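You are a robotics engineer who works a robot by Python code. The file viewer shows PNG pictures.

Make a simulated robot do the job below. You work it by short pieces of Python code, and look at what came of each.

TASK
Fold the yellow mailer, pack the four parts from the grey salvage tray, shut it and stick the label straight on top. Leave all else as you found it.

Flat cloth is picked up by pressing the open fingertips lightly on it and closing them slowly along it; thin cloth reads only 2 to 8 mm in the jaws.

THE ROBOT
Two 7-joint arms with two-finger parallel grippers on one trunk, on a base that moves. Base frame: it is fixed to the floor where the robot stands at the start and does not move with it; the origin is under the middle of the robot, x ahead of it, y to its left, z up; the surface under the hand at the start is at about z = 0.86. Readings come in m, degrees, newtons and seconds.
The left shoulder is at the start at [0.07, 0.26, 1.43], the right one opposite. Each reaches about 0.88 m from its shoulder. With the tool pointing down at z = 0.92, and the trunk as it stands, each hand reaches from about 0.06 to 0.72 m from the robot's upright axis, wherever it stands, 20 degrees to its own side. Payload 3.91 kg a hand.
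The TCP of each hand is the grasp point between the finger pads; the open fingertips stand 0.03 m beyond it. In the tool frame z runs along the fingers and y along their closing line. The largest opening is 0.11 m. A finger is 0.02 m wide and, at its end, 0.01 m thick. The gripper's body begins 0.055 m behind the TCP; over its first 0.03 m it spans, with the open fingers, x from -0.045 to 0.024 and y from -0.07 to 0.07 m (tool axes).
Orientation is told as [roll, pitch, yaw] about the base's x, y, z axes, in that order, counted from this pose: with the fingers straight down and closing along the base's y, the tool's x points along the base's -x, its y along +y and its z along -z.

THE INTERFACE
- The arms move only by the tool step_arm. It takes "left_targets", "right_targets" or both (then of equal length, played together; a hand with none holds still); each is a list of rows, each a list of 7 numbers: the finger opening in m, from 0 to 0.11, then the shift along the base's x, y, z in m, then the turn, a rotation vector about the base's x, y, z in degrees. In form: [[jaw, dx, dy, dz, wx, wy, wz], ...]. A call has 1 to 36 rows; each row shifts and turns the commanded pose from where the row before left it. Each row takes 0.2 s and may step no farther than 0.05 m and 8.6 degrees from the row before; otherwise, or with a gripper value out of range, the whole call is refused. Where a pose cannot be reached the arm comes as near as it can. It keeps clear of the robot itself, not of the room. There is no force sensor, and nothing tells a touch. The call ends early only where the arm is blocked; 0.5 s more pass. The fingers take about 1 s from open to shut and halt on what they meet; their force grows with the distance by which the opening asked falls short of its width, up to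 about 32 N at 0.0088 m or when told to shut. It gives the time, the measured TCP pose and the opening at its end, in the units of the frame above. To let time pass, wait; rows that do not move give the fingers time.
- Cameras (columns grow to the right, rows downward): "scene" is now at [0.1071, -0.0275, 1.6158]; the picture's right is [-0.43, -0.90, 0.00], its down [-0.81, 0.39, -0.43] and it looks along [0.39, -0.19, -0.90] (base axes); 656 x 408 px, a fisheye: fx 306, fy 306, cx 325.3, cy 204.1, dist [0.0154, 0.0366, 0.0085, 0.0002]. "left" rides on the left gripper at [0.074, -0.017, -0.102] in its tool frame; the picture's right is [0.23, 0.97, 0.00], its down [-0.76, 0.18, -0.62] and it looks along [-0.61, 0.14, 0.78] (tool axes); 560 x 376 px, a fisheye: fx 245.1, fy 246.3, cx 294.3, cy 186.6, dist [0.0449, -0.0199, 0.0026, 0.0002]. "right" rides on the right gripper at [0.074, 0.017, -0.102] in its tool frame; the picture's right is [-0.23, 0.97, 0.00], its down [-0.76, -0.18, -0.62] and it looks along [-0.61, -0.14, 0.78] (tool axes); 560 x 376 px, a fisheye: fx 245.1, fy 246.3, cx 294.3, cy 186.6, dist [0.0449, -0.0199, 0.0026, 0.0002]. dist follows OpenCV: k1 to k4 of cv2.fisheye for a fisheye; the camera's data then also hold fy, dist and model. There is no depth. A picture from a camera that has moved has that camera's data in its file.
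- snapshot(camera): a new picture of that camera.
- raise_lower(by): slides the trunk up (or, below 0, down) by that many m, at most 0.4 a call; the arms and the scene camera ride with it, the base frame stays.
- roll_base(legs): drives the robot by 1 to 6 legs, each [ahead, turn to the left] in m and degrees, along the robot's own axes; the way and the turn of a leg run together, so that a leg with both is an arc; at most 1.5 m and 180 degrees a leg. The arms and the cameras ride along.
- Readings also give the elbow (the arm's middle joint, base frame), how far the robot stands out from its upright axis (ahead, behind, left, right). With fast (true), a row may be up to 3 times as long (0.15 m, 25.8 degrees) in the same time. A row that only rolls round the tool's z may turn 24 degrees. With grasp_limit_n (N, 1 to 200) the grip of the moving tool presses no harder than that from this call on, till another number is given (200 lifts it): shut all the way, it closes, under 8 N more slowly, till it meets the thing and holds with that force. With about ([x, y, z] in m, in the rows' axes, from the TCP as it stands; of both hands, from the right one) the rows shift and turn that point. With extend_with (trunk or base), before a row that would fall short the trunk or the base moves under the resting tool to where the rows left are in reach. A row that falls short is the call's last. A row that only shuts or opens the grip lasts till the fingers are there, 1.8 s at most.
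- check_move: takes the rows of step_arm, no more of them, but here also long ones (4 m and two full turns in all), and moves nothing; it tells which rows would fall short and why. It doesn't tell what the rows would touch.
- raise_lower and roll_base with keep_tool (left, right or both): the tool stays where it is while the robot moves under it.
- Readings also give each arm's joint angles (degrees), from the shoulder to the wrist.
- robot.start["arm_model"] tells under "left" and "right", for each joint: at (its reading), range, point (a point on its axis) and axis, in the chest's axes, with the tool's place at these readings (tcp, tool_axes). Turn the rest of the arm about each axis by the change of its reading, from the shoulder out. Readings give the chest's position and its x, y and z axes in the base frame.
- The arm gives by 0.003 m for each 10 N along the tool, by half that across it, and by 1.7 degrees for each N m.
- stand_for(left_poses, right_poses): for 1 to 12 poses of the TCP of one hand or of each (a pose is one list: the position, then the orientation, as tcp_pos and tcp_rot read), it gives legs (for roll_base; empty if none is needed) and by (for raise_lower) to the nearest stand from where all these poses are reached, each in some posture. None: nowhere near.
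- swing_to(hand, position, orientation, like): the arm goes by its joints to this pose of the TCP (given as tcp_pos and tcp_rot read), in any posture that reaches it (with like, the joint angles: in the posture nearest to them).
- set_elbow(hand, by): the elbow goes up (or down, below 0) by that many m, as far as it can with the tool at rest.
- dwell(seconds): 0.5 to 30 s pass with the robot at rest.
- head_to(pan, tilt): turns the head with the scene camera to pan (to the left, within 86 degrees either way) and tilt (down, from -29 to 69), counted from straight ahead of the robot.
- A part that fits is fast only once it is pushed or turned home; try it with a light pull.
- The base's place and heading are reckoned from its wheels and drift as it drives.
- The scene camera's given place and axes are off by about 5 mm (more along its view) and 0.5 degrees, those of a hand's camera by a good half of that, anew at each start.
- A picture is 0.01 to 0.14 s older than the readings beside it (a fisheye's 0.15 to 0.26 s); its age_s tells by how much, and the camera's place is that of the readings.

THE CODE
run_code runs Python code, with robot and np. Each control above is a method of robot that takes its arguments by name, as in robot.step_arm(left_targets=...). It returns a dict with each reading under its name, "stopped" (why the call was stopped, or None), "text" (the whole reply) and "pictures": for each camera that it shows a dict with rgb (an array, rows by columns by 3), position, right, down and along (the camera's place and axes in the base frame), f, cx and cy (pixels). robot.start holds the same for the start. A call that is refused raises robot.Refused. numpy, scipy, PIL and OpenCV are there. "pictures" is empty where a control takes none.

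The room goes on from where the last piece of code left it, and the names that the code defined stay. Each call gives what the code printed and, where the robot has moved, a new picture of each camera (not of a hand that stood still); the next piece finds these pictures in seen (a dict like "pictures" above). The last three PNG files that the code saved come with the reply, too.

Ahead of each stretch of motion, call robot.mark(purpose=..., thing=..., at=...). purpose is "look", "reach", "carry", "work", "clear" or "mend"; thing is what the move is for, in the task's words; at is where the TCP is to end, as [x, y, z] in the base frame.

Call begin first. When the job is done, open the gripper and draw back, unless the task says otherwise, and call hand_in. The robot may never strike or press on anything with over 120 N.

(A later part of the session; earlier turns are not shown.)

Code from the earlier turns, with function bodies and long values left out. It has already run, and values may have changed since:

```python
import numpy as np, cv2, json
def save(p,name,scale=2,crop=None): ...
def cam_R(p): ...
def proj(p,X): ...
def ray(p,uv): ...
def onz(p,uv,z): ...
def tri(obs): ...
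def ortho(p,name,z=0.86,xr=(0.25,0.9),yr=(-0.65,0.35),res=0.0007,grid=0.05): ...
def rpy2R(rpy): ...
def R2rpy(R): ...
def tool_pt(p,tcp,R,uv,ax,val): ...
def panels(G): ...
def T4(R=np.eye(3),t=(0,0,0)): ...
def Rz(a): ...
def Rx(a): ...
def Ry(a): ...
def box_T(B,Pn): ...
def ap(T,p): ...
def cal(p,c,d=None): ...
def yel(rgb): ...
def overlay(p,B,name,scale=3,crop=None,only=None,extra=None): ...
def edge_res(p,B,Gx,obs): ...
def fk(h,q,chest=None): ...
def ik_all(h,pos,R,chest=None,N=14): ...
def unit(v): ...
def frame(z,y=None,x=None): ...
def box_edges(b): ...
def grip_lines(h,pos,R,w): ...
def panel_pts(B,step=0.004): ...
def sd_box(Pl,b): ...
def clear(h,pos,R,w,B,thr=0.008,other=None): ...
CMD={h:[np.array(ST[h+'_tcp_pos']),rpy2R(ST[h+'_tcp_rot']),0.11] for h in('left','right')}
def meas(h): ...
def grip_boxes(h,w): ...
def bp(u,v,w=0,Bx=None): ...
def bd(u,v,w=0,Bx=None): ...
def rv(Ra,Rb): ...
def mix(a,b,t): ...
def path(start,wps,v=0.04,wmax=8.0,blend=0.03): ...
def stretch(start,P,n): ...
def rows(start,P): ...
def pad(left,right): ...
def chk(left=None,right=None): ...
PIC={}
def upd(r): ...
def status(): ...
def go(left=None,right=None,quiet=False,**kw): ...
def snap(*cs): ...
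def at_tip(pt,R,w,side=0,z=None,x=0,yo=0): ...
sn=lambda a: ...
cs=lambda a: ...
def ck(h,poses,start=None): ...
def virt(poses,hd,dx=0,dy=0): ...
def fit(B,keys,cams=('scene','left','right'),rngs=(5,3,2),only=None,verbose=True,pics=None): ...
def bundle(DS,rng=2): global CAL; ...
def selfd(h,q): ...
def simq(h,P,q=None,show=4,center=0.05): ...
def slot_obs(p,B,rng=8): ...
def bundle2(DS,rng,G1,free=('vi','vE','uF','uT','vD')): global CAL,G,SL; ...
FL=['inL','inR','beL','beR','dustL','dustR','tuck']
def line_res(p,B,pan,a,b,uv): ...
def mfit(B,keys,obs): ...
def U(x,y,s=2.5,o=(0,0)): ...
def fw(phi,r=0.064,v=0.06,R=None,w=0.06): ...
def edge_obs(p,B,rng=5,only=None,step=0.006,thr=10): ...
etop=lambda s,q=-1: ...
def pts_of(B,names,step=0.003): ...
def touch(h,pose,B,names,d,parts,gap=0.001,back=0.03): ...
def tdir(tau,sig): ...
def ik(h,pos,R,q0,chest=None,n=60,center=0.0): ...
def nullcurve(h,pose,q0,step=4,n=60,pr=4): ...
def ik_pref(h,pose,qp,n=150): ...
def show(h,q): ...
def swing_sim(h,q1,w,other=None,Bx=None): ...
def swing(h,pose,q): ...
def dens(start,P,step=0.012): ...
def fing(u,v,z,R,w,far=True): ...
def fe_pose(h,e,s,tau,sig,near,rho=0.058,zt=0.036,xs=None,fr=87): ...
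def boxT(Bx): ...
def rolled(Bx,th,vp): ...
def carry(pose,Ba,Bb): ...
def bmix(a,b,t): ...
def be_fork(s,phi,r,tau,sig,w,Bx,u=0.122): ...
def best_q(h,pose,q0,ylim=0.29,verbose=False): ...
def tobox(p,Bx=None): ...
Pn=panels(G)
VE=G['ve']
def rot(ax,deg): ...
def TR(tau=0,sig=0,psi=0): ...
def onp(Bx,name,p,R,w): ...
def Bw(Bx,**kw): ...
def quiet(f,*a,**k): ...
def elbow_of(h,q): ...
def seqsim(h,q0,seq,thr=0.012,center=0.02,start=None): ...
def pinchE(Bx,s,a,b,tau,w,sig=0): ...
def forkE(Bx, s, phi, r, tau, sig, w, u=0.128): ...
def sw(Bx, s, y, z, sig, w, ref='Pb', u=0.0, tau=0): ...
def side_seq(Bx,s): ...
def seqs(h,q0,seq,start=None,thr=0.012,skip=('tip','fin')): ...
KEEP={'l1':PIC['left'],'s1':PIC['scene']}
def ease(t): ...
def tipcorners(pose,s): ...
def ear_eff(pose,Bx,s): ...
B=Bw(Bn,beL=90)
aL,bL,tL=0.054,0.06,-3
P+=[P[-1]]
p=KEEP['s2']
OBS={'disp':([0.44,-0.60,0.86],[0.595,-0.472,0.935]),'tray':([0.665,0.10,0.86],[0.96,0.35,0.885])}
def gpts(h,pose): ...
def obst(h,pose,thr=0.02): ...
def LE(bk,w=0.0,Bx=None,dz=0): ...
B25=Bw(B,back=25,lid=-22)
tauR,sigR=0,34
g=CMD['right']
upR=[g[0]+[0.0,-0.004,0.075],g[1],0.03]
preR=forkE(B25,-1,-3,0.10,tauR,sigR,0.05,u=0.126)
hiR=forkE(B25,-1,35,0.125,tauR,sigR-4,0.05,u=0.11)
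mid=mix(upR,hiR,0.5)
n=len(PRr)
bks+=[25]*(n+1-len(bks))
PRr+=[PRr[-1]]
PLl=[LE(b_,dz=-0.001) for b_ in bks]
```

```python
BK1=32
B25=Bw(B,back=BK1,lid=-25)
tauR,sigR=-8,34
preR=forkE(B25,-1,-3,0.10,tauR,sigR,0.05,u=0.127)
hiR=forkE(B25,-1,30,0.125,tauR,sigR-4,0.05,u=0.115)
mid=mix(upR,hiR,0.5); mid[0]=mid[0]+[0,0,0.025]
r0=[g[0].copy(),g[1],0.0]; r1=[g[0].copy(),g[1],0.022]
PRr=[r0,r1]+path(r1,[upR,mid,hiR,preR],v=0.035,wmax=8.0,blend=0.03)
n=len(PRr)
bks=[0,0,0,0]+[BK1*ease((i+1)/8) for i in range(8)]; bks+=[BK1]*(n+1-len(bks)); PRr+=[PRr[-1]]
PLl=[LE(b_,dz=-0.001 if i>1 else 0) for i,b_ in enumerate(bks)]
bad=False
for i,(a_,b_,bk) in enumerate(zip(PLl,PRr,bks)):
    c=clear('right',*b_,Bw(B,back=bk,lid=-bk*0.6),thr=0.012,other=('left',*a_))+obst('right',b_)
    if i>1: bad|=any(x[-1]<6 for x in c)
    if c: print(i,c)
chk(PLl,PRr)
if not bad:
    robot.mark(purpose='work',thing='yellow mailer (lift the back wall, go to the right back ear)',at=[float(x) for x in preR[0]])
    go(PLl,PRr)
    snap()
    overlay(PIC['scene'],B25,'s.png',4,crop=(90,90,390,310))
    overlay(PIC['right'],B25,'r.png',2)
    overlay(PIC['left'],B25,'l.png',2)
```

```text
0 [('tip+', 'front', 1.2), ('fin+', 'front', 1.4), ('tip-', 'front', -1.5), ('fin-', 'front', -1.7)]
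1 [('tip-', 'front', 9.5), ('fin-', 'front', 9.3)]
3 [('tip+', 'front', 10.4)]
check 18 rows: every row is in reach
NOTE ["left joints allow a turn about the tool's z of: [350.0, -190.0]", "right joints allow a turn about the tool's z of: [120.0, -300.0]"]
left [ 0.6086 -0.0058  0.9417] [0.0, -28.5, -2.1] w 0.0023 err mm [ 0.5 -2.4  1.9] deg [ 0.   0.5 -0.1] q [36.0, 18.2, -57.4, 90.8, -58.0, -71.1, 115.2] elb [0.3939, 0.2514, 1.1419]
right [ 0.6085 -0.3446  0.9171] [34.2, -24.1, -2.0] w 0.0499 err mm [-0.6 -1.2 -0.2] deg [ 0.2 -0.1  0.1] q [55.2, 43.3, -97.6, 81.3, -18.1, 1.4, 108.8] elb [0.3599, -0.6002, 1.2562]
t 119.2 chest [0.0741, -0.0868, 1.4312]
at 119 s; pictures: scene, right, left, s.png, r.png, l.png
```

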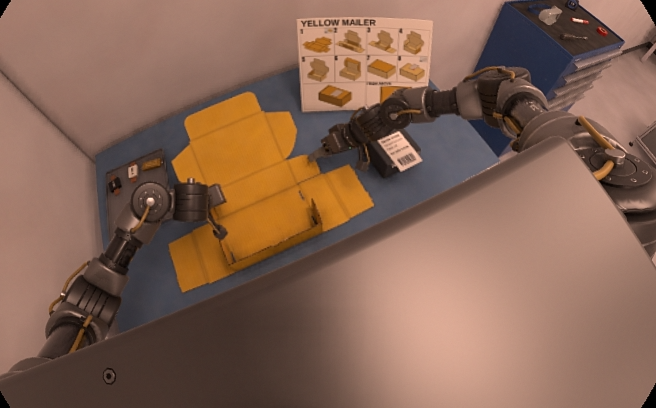

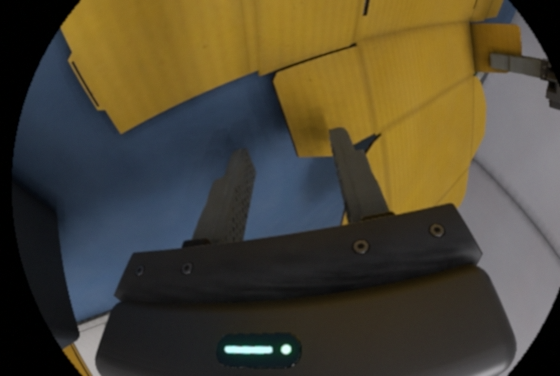

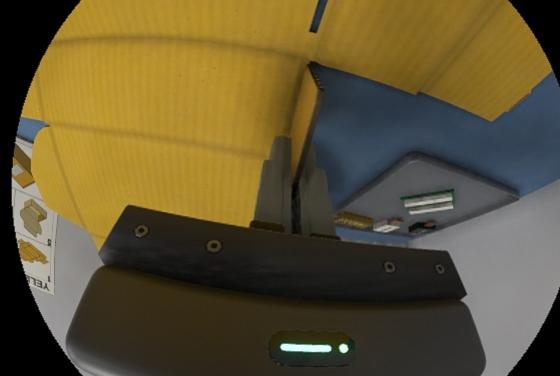

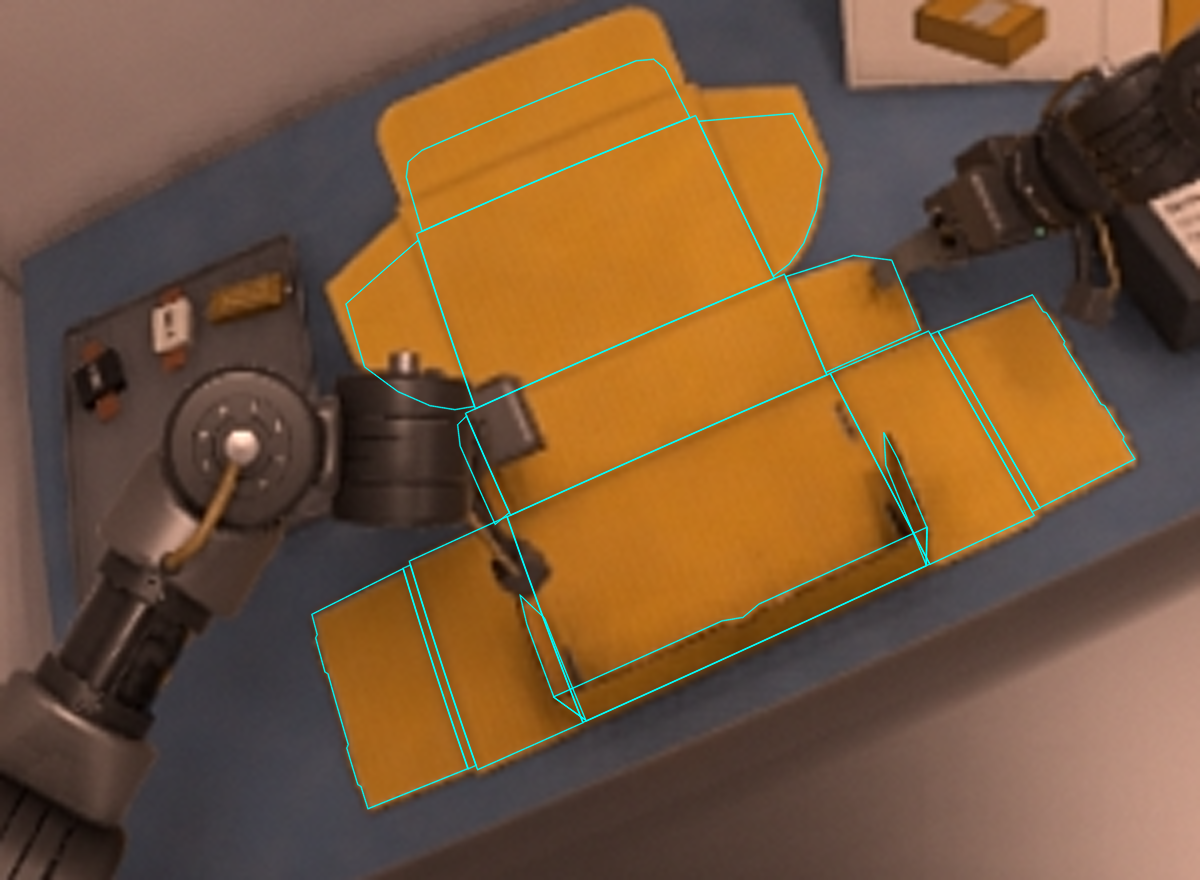

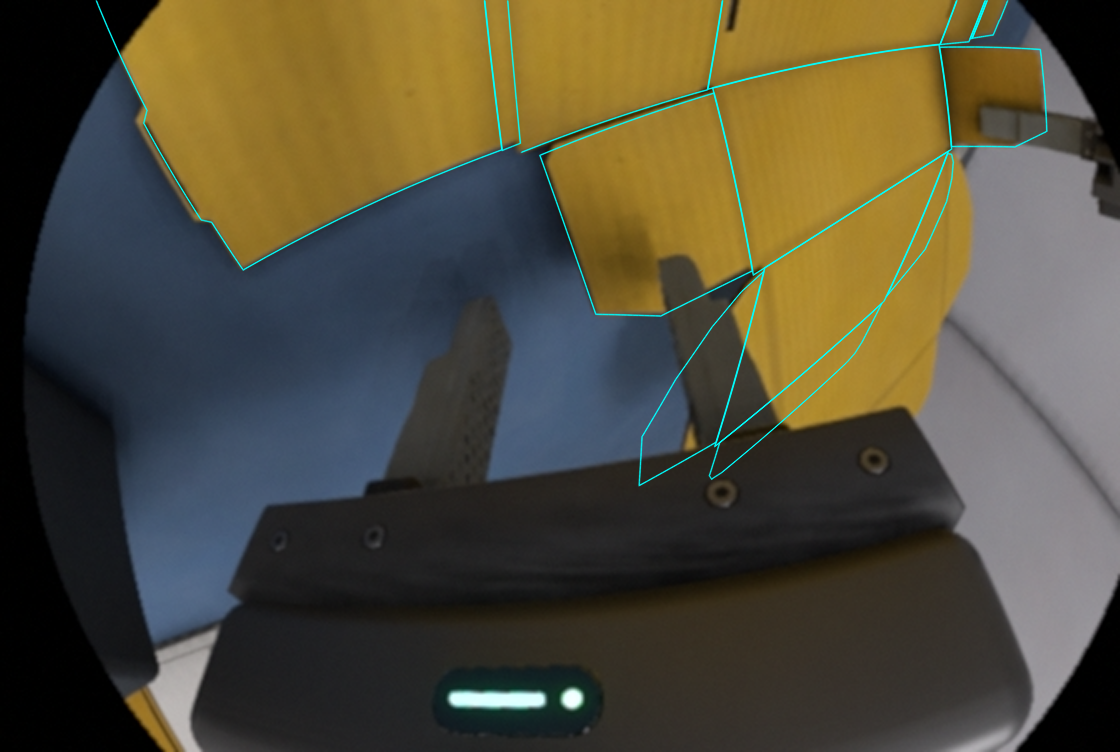

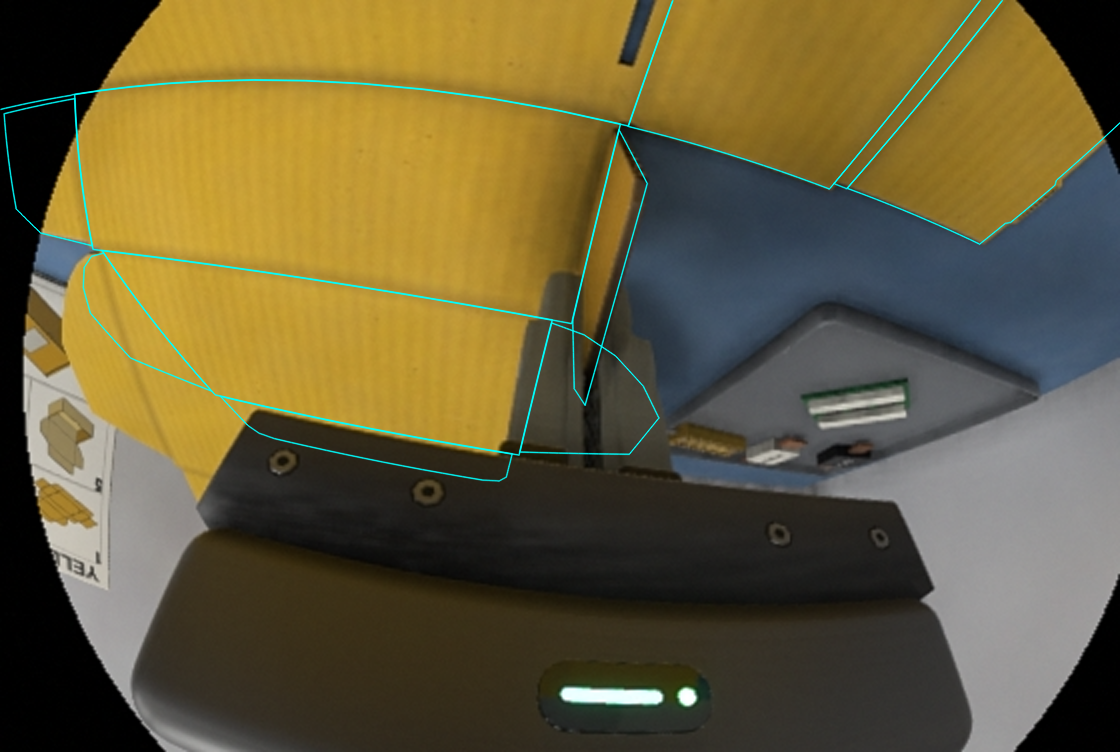

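```python
KEEP['l3']=PIC['left']; KEEP['s3']=PIC['scene']; KEEP['r3']=PIC['right']
Bx=Bw(B,back=32,lid=-5,tuck=0)
Bf=fit(Bx,['x','y','yaw','back','lid'],only=[k for k in FL if k!='beL'],rngs=(10,5,3,2))
overlay(PIC['scene'],Bf,'s.png',4,crop=(90,80,390,310))
B32=Bw(Bf)
keys=[(-7,0.082),(-9,0.066),(5,0.064),(22,0.064),(42,0.064),(62,0.064),(82,0.064),(100,0.064),(118,0.064),(133,0.064),(143,0.064),(148,0.064)]
PRr=[forkE(B32,-1,ph,r_,tauR,sigR,0.05,u=0.122) for ph,r_ in keys]
for (ph,r_),p in zip(keys,PRr):
    print(ph,np.round(p[0],3),[c for c in clear('right',*p,Bw(B32,beR=max(ph,0)),thr=0.015,other=('left',*CMD['left'])) if c[:2]!=('tip-','beR')],obst('right',p))
print(ear_eff(PRr[-1],B32,-1))
simq('right',PRr,show=4)
chk(None,PRr)
```

```text
{'scene': 174, 'left': 50, 'right': 64} med 0.45 {'x': 0.5076, 'y': -0.1218, 'yaw': -2.3009, 'back': 32.7453, 'lid': -3.8472}
-7 [ 0.604 -0.325  0.911] [('tip-', 'TABLE', 7.1)] []
-9 [ 0.605 -0.309  0.911] [('tip-', 'TABLE', 6.9)] []
5 [ 0.596 -0.307  0.924] [] []
22 [ 0.587 -0.302  0.939] [] []
42 [ 0.577 -0.29   0.955] [] []
62 [ 0.57  -0.272  0.967] [] []
82 [ 0.567 -0.251  0.973] [] []
100 [ 0.568 -0.231  0.972] [] []
118 [ 0.573 -0.212  0.967] [] []
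133 [ 0.578 -0.199  0.959] [] []
143 [ 0.583 -0.192  0.952] [] []
148 [ 0.586 -0.189  0.948] [] []
[(np.float64(149.1), np.float64(0.0633), np.float64(0.132)), (np.float64(149.5), np.float64(0.0548), np.float64(0.131)), (np.float64(147.0), np.float64(0.0647), np.float64(0.112)), (np.float64(147.1), np.float64(0.0563), np.float64(0.111))]
right 0 [ 54  42 -98  82 -17  -2 109] e 0.0 0.0 self 0.104 elb [ 0.36 -0.59  1.25]
right 4 [ 56  44 -97  97 -20 -12 114] e 0.0 0.0 self 0.106 elb [ 0.36 -0.6   1.27]
right 8 [ 57  36 -96  99 -22 -22 119] e 0.0 0.0 self 0.102 elb [ 0.39 -0.56  1.25]
right 11 [ 56  31 -96  93 -21 -21 118] e 0.0 0.0 self 0.103 elb [ 0.4  -0.54  1.24]
check 12 rows: every row is in reach
at 119 s; pictures: scene, s.png
```

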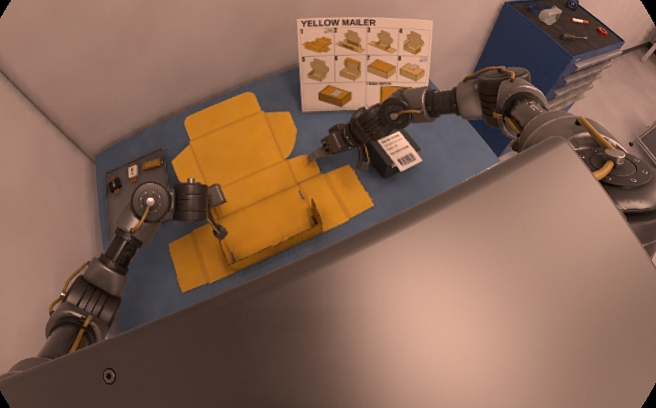

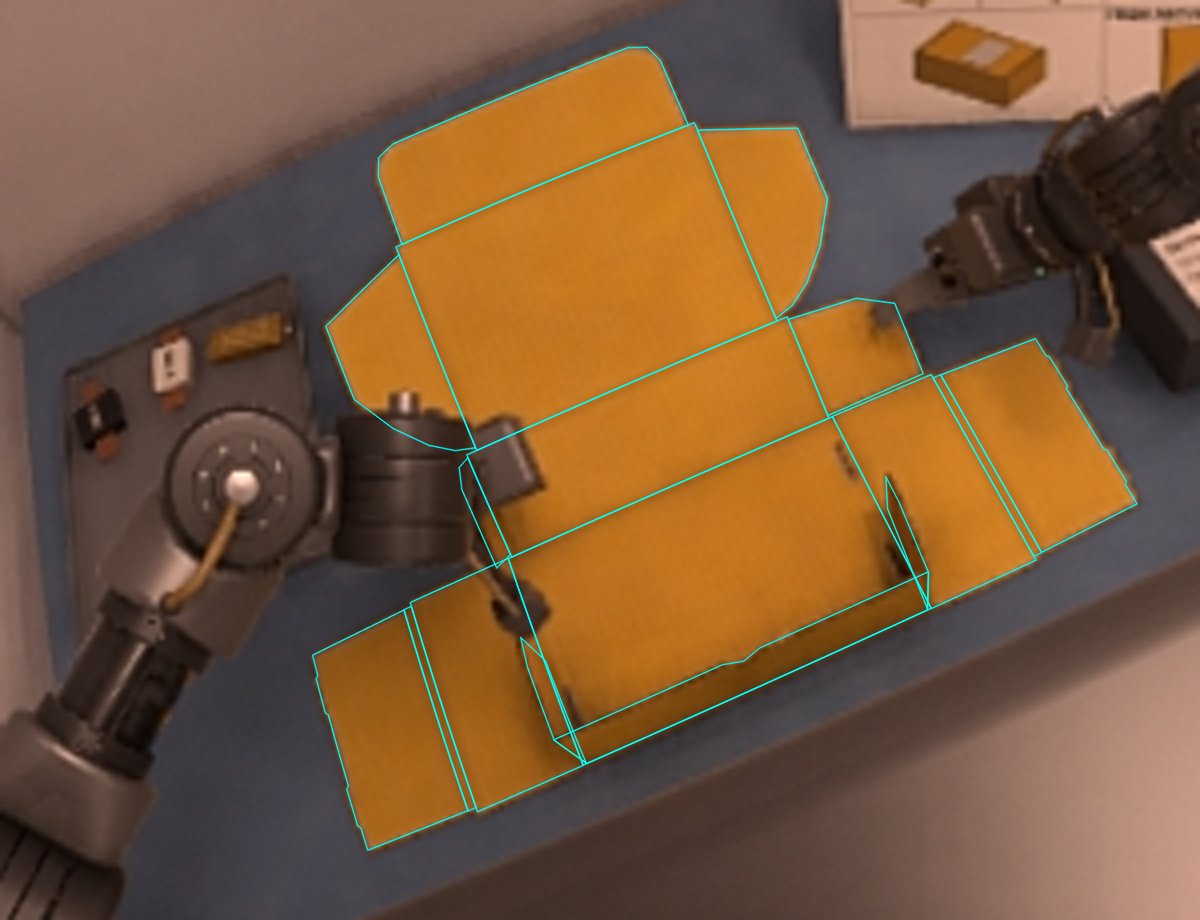

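```python
keys=[(-7,0.082),(-9,0.066),(4,0.063),(20,0.062),(40,0.063),(60,0.064),(80,0.064),(99,0.064),(117,0.064),(133,0.064),(144,0.064),(150.5,0.064)]
PRr=[forkE(B32,-1,ph,r_,tauR,sigR,0.05,u=0.122) for ph,r_ in keys]
robot.mark(purpose='work',thing='yellow mailer (fold the right back ear)',at=[float(x) for x in PRr[-1][0]])
go(None,PRr)
r=robot.dwell(seconds=7); upd(r)
snap()
Bx=Bw(B32,beR=152)
Bf=fit(Bx,['x','y','yaw','back','lid'],only=[k for k in FL if k not in('beL','beR')],rngs=(8,5,3,2))
overlay(PIC['scene'],Bf,'s.png',4,crop=(90,80,390,310))
overlay(PIC['right'],Bf,'r.png',2)
```

```text
NOTE ["right joints allow a turn about the tool's z of: [110.0, -310.0]"]
left [ 0.6086 -0.0055  0.9417] [0.0, -28.4, -2.1] w 0.0018 err mm [ 0.5 -2.1  1.9] deg [ 0.   0.6 -0.1] q [35.9, 18.0, -57.0, 90.8, -58.6, -71.3, 115.3] elb [0.3909, 0.2519, 1.1418]
right [ 0.5861 -0.1879  0.9484] [34.1, -24.8, -2.1] w 0.0499 err mm [-1.  -0.6  2.6] deg [ 0.1 -0.1  0.2] q [55.9, 31.5, -96.3, 93.3, -21.2, -20.7, 118.3] elb [0.3994, -0.5357, 1.235]
t 122.0 chest [0.0734, -0.0868, 1.4291]
{'scene': 157, 'left': 37, 'right': 41} med 0.44 {'x': 0.5075, 'y': -0.1215, 'yaw': -2.49, 'back': 34.08, 'lid': -5.8269}
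at 129 s; pictures: scene, right, s.png, r.png
```

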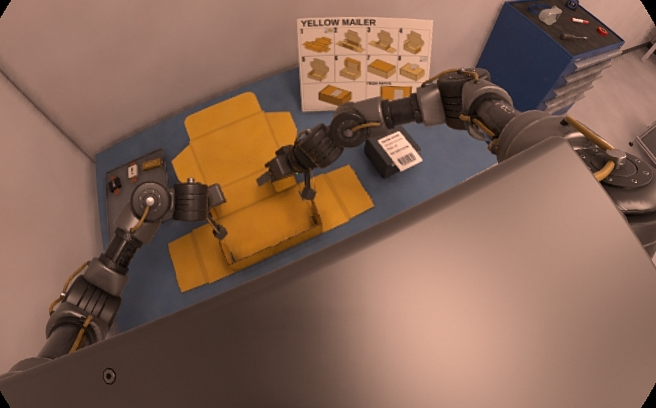

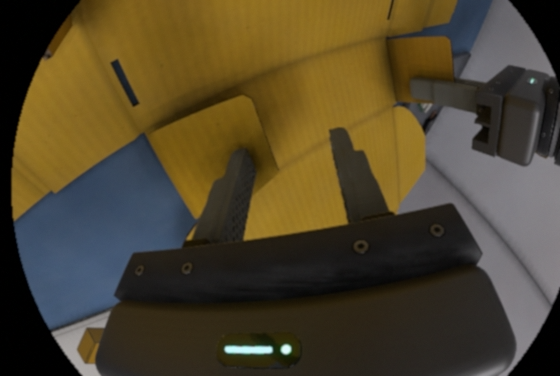

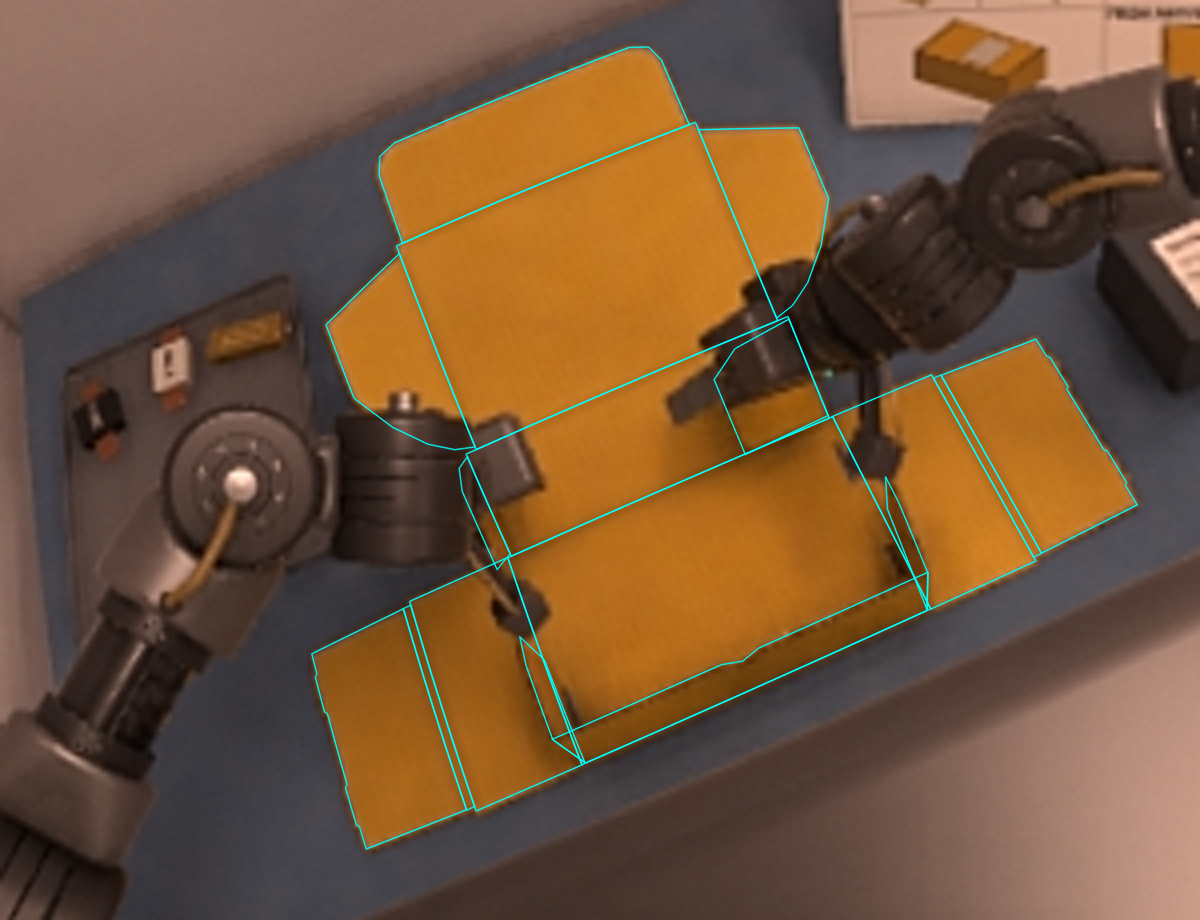

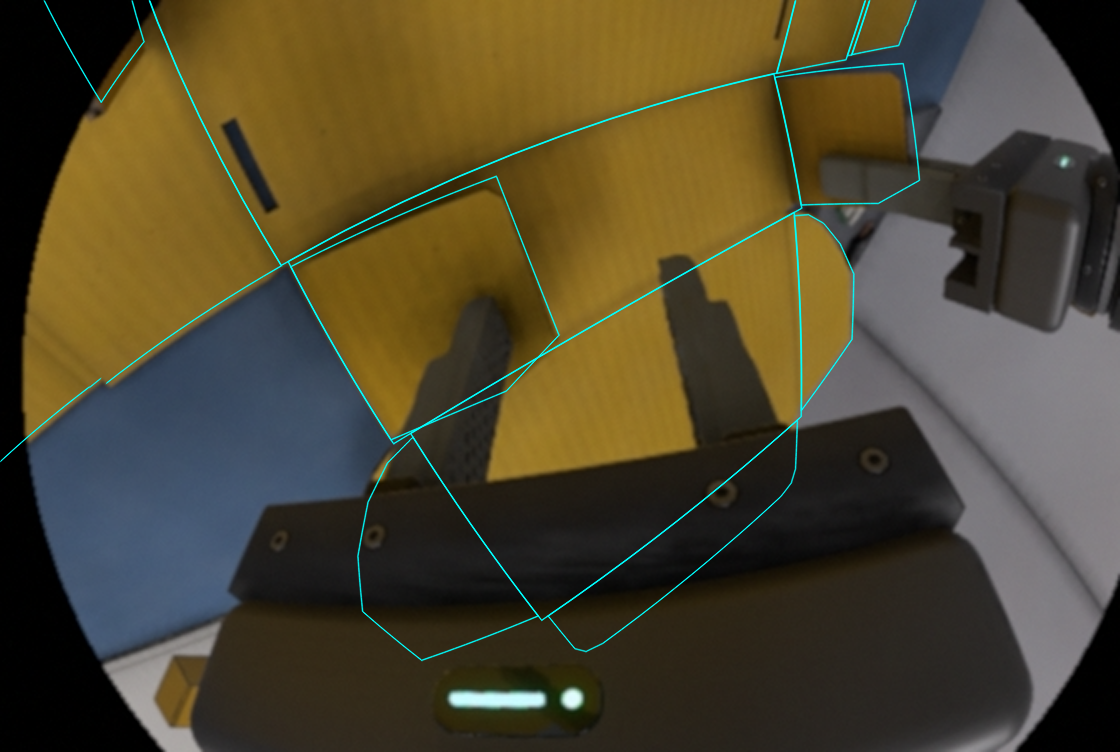

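```python
BL=dict(B)   # the box pose the left pinch was planned from
B=Bw(B,x=0.5078,y=-0.1216,yaw=-2.35,back=31.5,lid=-4,beR=90)
BK2=46
aR,bR,tR=0.064,0.037,-52
def RE(bk,w=0.0,Bx=None,dz=0):
    Bx=B if Bx is None else Bx
    p=pinchE(Bw(Bx,back=bk),-1,aR,bR,tR,w); p[0]=p[0]+[0,0,dz]; return p
# right-hand path in the back wall's frame
Bz=Bw(B,back=0)
def towall(p,Ba,Bb):
    T=box_T(Bb,Pn)['back']@np.linalg.inv(box_T(Ba,Pn)['back']); return [T[:3,:3]@p[0]+T[:3,3],T[:3,:3]@p[1],p[2]]
st=towall(CMD['right'],B,Bz)
wps=[forkE(Bz,-1,130,0.064,tauR-4,sigR-2,0.05,u=0.122),forkE(Bz,-1,108,0.060,-20,26,0.05,u=0.122),forkE(Bz,-1,86,0.054,-32,16,0.05,u=0.122),pinchE(Bz,-1,0.064,0.052,-44,0.044,sig=5),pinchE(Bz,-1,aR,bR,tR,0.03)]
Pz=path(st,wps,v=0.02,wmax=6.0,blend=0.012); n=len(Pz); print(n)
bks=[31.5+(BK2-31.5)*ease(min(1,(i+1)/(n-1))) for i in range(n)]+[BK2]; Pz+=[Pz[-1]]
PRr=[towall(p,Bz,Bw(B,back=bk)) for p,bk in zip(Pz,bks)]
PLl=[LE(bk+0.5,Bx=BL,dz=-0.001) for bk in bks]
for a_,b_,bk in zip(PLl,PRr,bks):
    Bx=Bw(B,back=bk)
    print(round(bk),np.round(b_[0],3),np.round(R2rpy(b_[1])),clear('right',*b_,Bx,thr=0.012,other=('left',*a_)),[c for c in clear('left',*a_,Bx,thr=0.015) if c[1]!='beL'])
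simq('right',PRr,show=3); simq('left',PLl,show=4)
chk(PLl,PRr)
```

```text
10
32 [ 0.582 -0.199  0.959] [ 32. -20.  -2.] [('fin-', 'beR', 6.2)] []
33 [ 0.579 -0.21   0.966] [ 29. -17.  -2.] [('tip-', 'beR', 5.0), ('fin-', 'beR', 0.1)] []
35 [ 0.576 -0.219  0.968] [ 25. -14.  -2.] [('tip-', 'beR', -2.5), ('fin-', 'beR', 5.2)] []
38 [ 0.575 -0.226  0.967] [ 21. -12.  -2.] [('tip-', 'beR', -4.1), ('fin-', 'beR', 8.1)] []
40 [ 0.574 -0.231  0.965] [ 18. -10.  -2.] [('tip-', 'beR', -0.3), ('fin-', 'beR', 11.6)] []
42 [ 0.576 -0.236  0.96 ] [14. -8. -2.] [('tip-', 'beR', 6.3)] [('cam', 'feL', 10.7)]
44 [ 0.581 -0.241  0.953] [10. -6. -2.] [('tip-', 'beR', 12.0)] [('cam', 'feL', 6.0)]
46 [ 0.587 -0.245  0.946] [ 6. -3. -2.] [] [('cam', 'feL', 2.7)]
46 [ 0.594 -0.247  0.939] [ 3.  1. -2.] [] [('cam', 'feL', 1.7)]
46 [ 0.6   -0.247  0.933] [-0.  6. -2.] [('tip+', 'back', 10.8)] [('cam', 'feL', 1.7)]
46 [ 0.6   -0.247  0.933] [-0.  6. -2.] [('tip+', 'back', 10.8)] [('cam', 'feL', 1.7)]
right 0 [ 58  32 -95  95 -29 -21 125] e 0.0 0.0 self 0.103 elb [ 0.4  -0.54  1.25]
right 3 [ 62  30 -92  95 -49 -22 138] e 0.0 0.0 self 0.102 elb [ 0.42 -0.53  1.27]
right 6 [ 63  23 -90  85 -64 -22 143] e 0.0 0.0 self 0.102 elb [ 0.44 -0.49  1.27]
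right 9 [ 68  10 -97  59 -73  -8 139] e 0.0 0.0 self 0.105 elb [ 0.48 -0.4   1.28]
right 10 [ 69  10 -99  60 -72  -7 139] e 0.0 0.0 self 0.105 elb [ 0.48 -0.4   1.29]
left 0 [ 36  19 -60  91 -55 -71 114] e 0.0 0.0 self 0.049 elb [0.39 0.26 1.14]
left 4 [ 42  24 -80  98 -32 -73 112] e 0.0 0.0 self 0.047 elb [0.41 0.28 1.17]
left 8 [  52   25 -101  100  -13  -75  114] e 0.0 0.0 self 0.044 elb [0.44 0.28 1.2 ]
left 10 [  52   25 -101  100  -13  -75  114] e 0.0 0.0 self 0.044 elb [0.44 0.28 1.2 ]
check 11 rows: every row is in reach
at 129 s; pictures: scene
```

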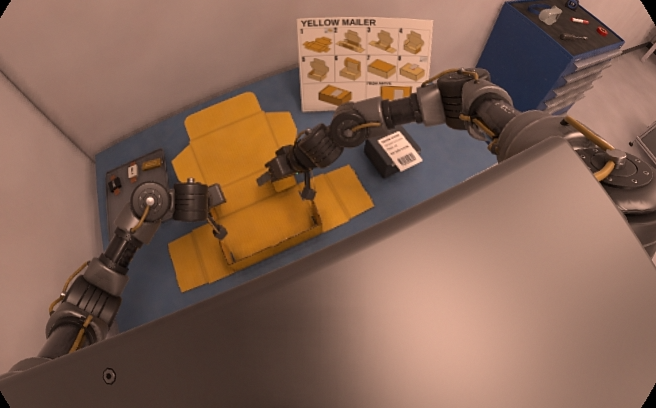

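```python
BK2=44
bks=[31.5+(BK2-31.5)*ease(min(1,(i+1)/(n-1))) for i in range(n)]+[BK2]
PRr=[towall(p,Bz,Bw(B,back=bk)) for p,bk in zip(Pz,bks)]
PLl=[LE(bk+0.5,Bx=BL,dz=-0.001) for bk in bks]
chk(PLl,PRr)
robot.mark(purpose='reach',thing='yellow mailer (pinch the right back ear)',at=[float(x) for x in PRr[-1][0]])
go(PLl,PRr)
snap()
B=Bw(B,back=BK2)
Bf=fit(B,['x','y','yaw','lid'],only=[k for k in FL if k not in('beL','beR')],rngs=(8,5,3,2))
overlay(PIC['scene'],Bf,'s.png',4,crop=(90,80,390,310))
overlay(PIC['right'],Bf,'r.png',2)
```

```text
check 11 rows: every row is in reach
NOTE ["left joints allow a turn about the tool's z of: [360.0, -190.0]", "right joints allow a turn about the tool's z of: [40.0, -330.0]"]
left [ 0.5918 -0.0034  0.9432] [0.0, -41.2, -2.1] w 0.0021 err mm [ 1.2 -0.6  2.3] deg [ 0.   0.3 -0.1] q [47.6, 25.2, -92.1, 100.1, -20.9, -74.2, 112.8] elb [0.4263, 0.2901, 1.1867]
right [ 0.6028 -0.2504  0.9328] [0.1, 8.0, -2.5] w 0.0297 err mm [-0.2 -2.9  0.4] deg [ 0.1 -0.  -0.2] q [70.6, 8.1, -103.9, 56.9, -71.0, -1.2, 139.3] elb [0.482, -0.3927, 1.2987]
t 131.7 chest [0.0735, -0.087, 1.4298]
{'scene': 117, 'left': 24, 'right': 25} med 0.6 {'x': 0.507, 'y': -0.1242, 'yaw': -2.1564, 'lid': -2.4536}
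at 132 s; pictures: scene, right, left, s.png, r.png
```

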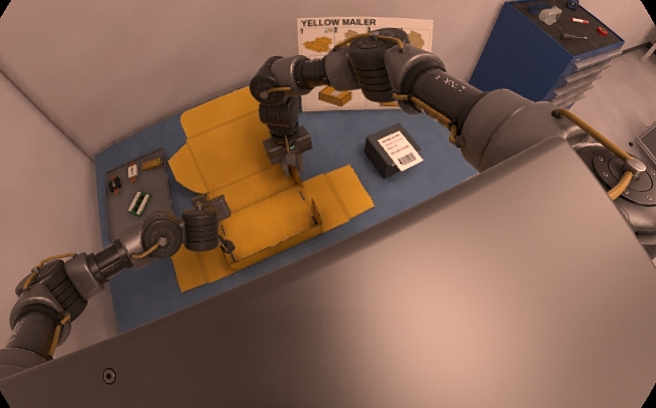

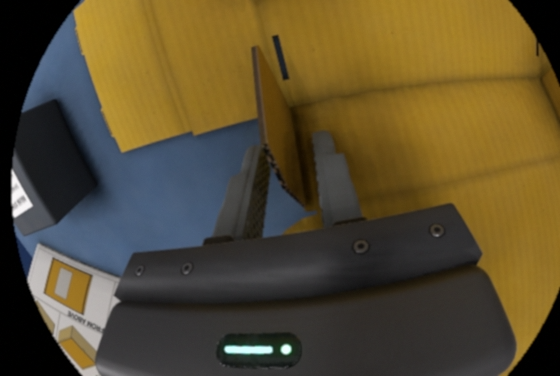

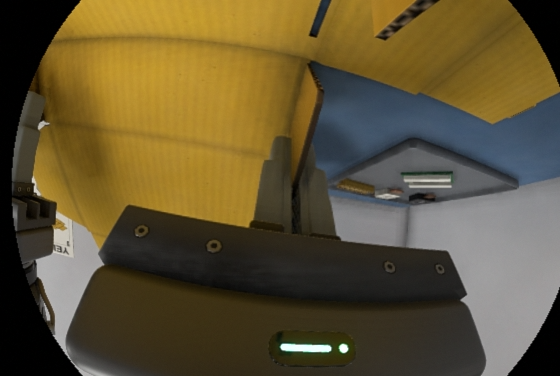

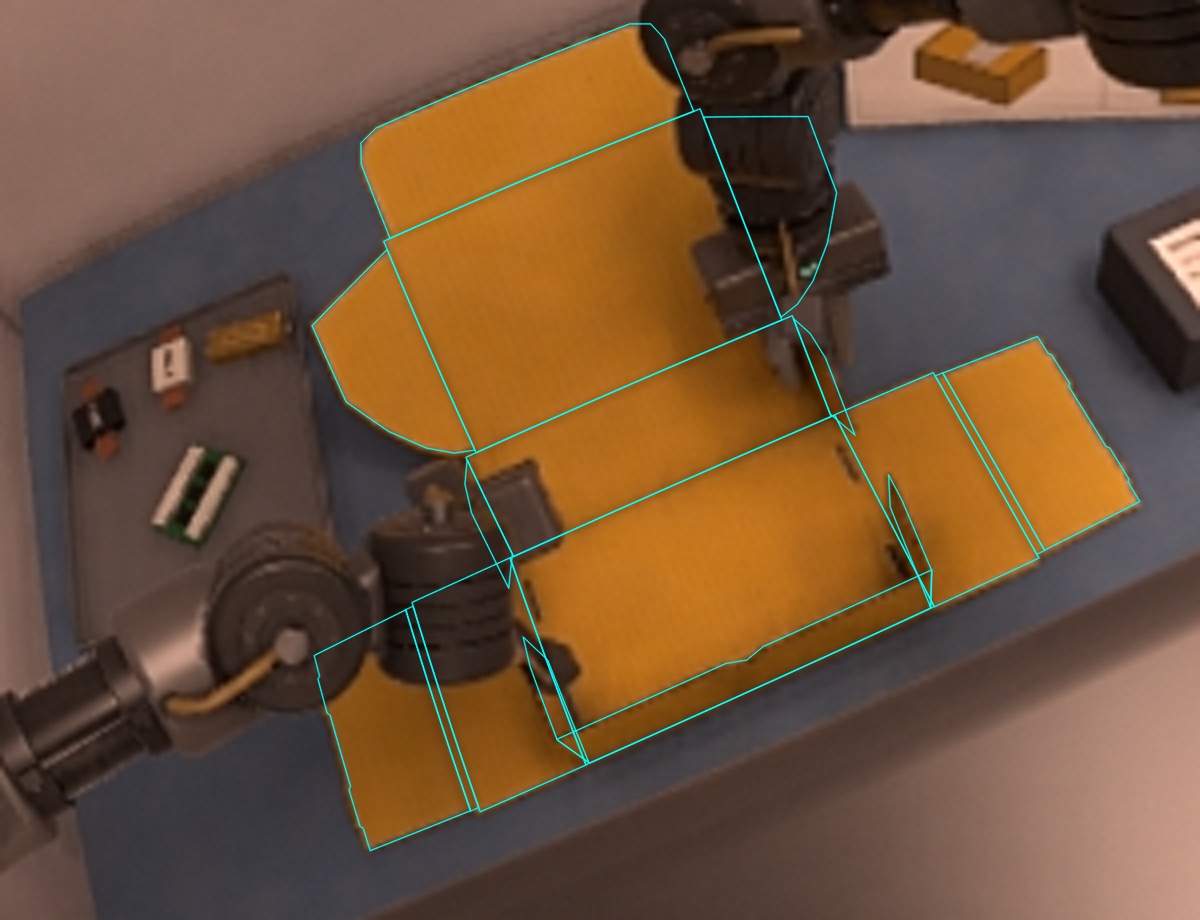

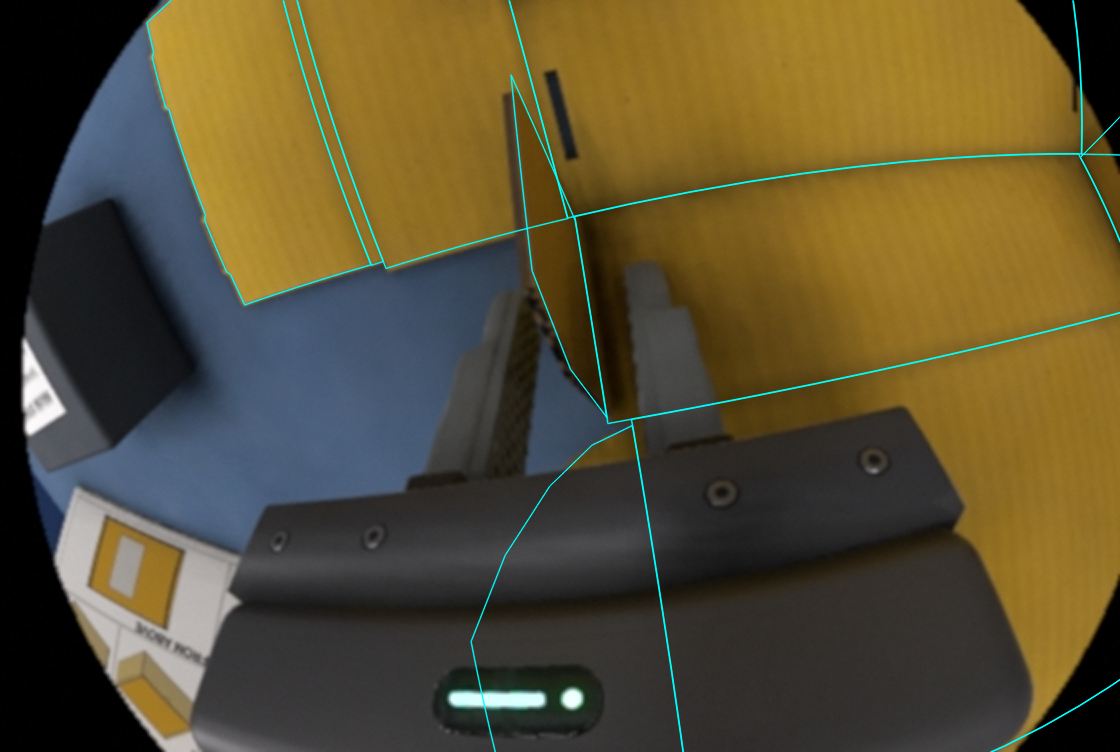

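```python
KEEP['s4']=PIC['scene']
B=Bw(B,x=0.507,y=-0.1235,yaw=-2.2,back=44,lid=-3)
r0=[CMD['right'][0].copy(),CMD['right'][1].copy(),0.0]
l0=[CMD['left'][0].copy(),CMD['left'][1].copy(),0.0]; l1=[l0[0].copy(),l0[1],0.03]
n=11
bks=[44+(88.7-44)*ease((i+1)/n) for i in range(n)]
PRr=[r0,r0]+[towall(r0,B,Bw(B,back=bk)) for bk in bks]
two=onp(B,'base',(-0.003,VE,0.043),TR(25),0.03)
Pl=path(l1,[onp(B,'base',(0.045,VE,0.083),TR(29),0.03),onp(B,'base',(0.005,VE,0.068),TR(25),0.03),two],v=0.014,wmax=4.0,blend=0.015)
print(len(Pl)); Pl=Pl+[Pl[-1]]*(n-len(Pl))
PLl=[l0,l1]+Pl
PRr+=[PRr[-1]]; PLl+=[PLl[-1]]
for a_,b_,bk in zip(PLl,PRr,[44,44]+bks+[bks[-1]]):
    Bx=Bw(B,back=bk)
    print(round(bk),np.round(tobox(a_[0]),3),[c for c in clear('right',*b_,Bx,thr=0.012,other=('left',*a_)) if c[1]!='beR'],clear('left',*a_,Bx,thr=0.011))
simq('right',PRr,show=4); simq('left',PLl,show=4)
chk(PLl,PRr)
```

```text
8
44 [0.079 0.124 0.08 ] [('tip+', 'back', 10.4), ('tip-', 'back', 10.4)] [('cam', 'feL', 6.5), ('tip+', 'beL', 1.9), ('fin+', 'beL', 1.8), ('tip-', 'beL', -2.0), ('fin-', 'beL', -1.9)]
44 [0.079 0.124 0.08 ] [('tip+', 'back', 10.4), ('tip-', 'back', 10.4)] [('cam', 'feL', 6.5)]
45 [0.068 0.123 0.081] [('tip+', 'back', 10.4), ('tip-', 'back', 10.4)] []
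48 [0.058 0.123 0.082] [('tip+', 'back', 10.4), ('tip-', 'back', 10.4)] []
52 [0.046 0.122 0.081] [('tip+', 'back', 10.4), ('tip-', 'back', 10.4)] []
57 [0.032 0.122 0.078] [('tip+', 'back', 10.4), ('tip-', 'back', 10.4)] []
63 [0.02  0.122 0.074] [('tip+', 'back', 10.4), ('tip-', 'back', 10.4)] []
69 [0.008 0.122 0.067] [('tip+', 'back', 10.4), ('tip-', 'back', 10.4)] []
75 [0.001 0.122 0.056] [('tip+', 'back', 10.4), ('tip-', 'back', 10.4)] []
81 [-0.003  0.122  0.043] [('tip+', 'back', 10.4), ('tip-', 'back', 10.4)] [('body', 'feL', 8.6)]
85 [-0.003  0.122  0.043] [('tip+', 'back', 10.4), ('tip-', 'back', 10.4)] [('body', 'feL', 8.6)]
88 [-0.003  0.122  0.043] [('cam', 'front', 5.4), ('tip+', 'back', 10.4), ('tip-', 'back', 10.4), ('cam', 'feR', 6.7)] [('body', 'feL', 8.6)]
89 [-0.003  0.122  0.043] [('cam', 'front', 3.8), ('tip+', 'back', 10.4), ('tip-', 'back', 10.4), ('cam', 'feR', 5.1)] [('body', 'feL', 8.6)]
89 [-0.003  0.122  0.043] [('cam', 'front', 3.8), ('tip+', 'back', 10.4), ('tip-', 'back', 10.4), ('cam', 'feR', 5.1)] [('body', 'feL', 8.6)]
right 0 [  71    8 -105   57  -71   -1  139] e 0.0 0.0 self 0.102 elb [ 0.48 -0.39  1.3 ]
right 4 [  70   13 -103   72  -67  -13  147] e 0.0 0.0 self 0.107 elb [ 0.48 -0.43  1.29]
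right 8 [ 60  22 -97  95 -61 -50 152] e 0.0 0.0 self 0.076 elb [ 0.44 -0.48  1.25]
right 12 [ 52  27 -98 102 -33 -70 129] e 0.0 0.0 self 0.05 elb [ 0.39 -0.51  1.21]
right 13 [ 51  27 -97 103 -33 -70 127] e 0.0 0.0 self 0.05 elb [ 0.39 -0.51  1.2 ]
left 0 [ 48  25 -94 100 -19 -74 113] e 0.0 0.0 self 0.046 elb [0.43 0.29 1.19]
left 4 [ 27  19 -53 101 -54 -80 110] e 0.0 0.0 self 0.038 elb [0.34 0.26 1.11]
left 8 [ 19  17 -47 102 -57 -82 107] e 0.0 0.0 self 0.035 elb [0.3  0.25 1.09]
left 12 [ 22  20 -56 101 -52 -79 110] e 0.0 0.0 self 0.039 elb [0.32 0.27 1.1 ]
left 13 [ 22  20 -56 101 -52 -79 110] e 0.0 0.0 self 0.039 elb [0.32 0.27 1.1 ]
check 14 rows: every row is in reach
at 132 s; pictures: scene
```

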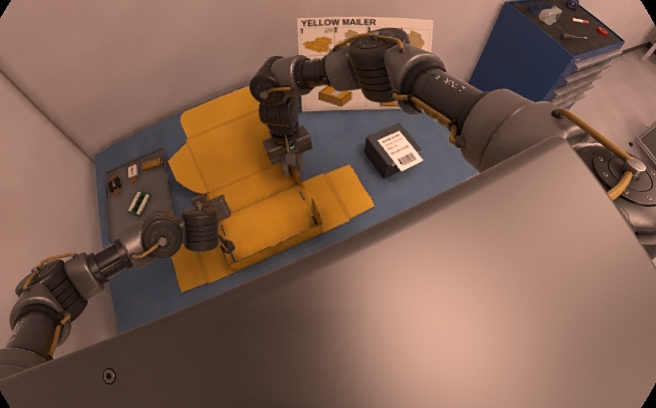

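```python
robot.mark(purpose='work',thing='yellow mailer (raise the back wall)',at=[float(x) for x in PRr[-1][0]])
go(PLl,PRr)
snap()
B=Bw(B,back=88,lid=-3)
Bf=fit(B,['x','y','yaw'],only=['base','outL','topL','inL','outR','topR','inR'],rngs=(8,5,3,2))
overlay(PIC['scene'],Bf,'s.png',4,crop=(90,70,390,310))
overlay(PIC['right'],Bf,'r.png',2)
overlay(PIC['left'],Bf,'l.png',2)
```

```text
NOTE ["left joints allow a turn about the tool's z of: [360.0, -200.0]", "right joints allow a turn about the tool's z of: [190.0, -360.0]"]
left [ 0.5092 -0.0002  0.9045] [0.1, -24.9, -2.4] w 0.0302 err mm [0.5 1.4 0.2] deg [ 0.1  0.1 -0.2] q [22.1, 19.6, -55.0, 101.2, -53.6, -79.5, 110.7] elb [0.3173, 0.2636, 1.095]
right [ 0.5461 -0.2451  0.9283] [0.3, -37.0, -2.5] w 0.002 err mm [-0.9  0.3  1.9] deg [ 0.1 -0.3 -0. ] q [60.6, 23.6, -110.4, 103.0, -39.7, -67.6, 146.6] elb [0.4312, -0.4905, 1.2423]
t 135.6 chest [0.074, -0.0864, 1.4287]
{'scene': 41, 'left': 25, 'right': 22} med 1.03 {'x': 0.5074, 'y': -0.1266, 'yaw': -2.5742}
at 136 s; pictures: scene, right, left, s.png, r.png, l.png
```

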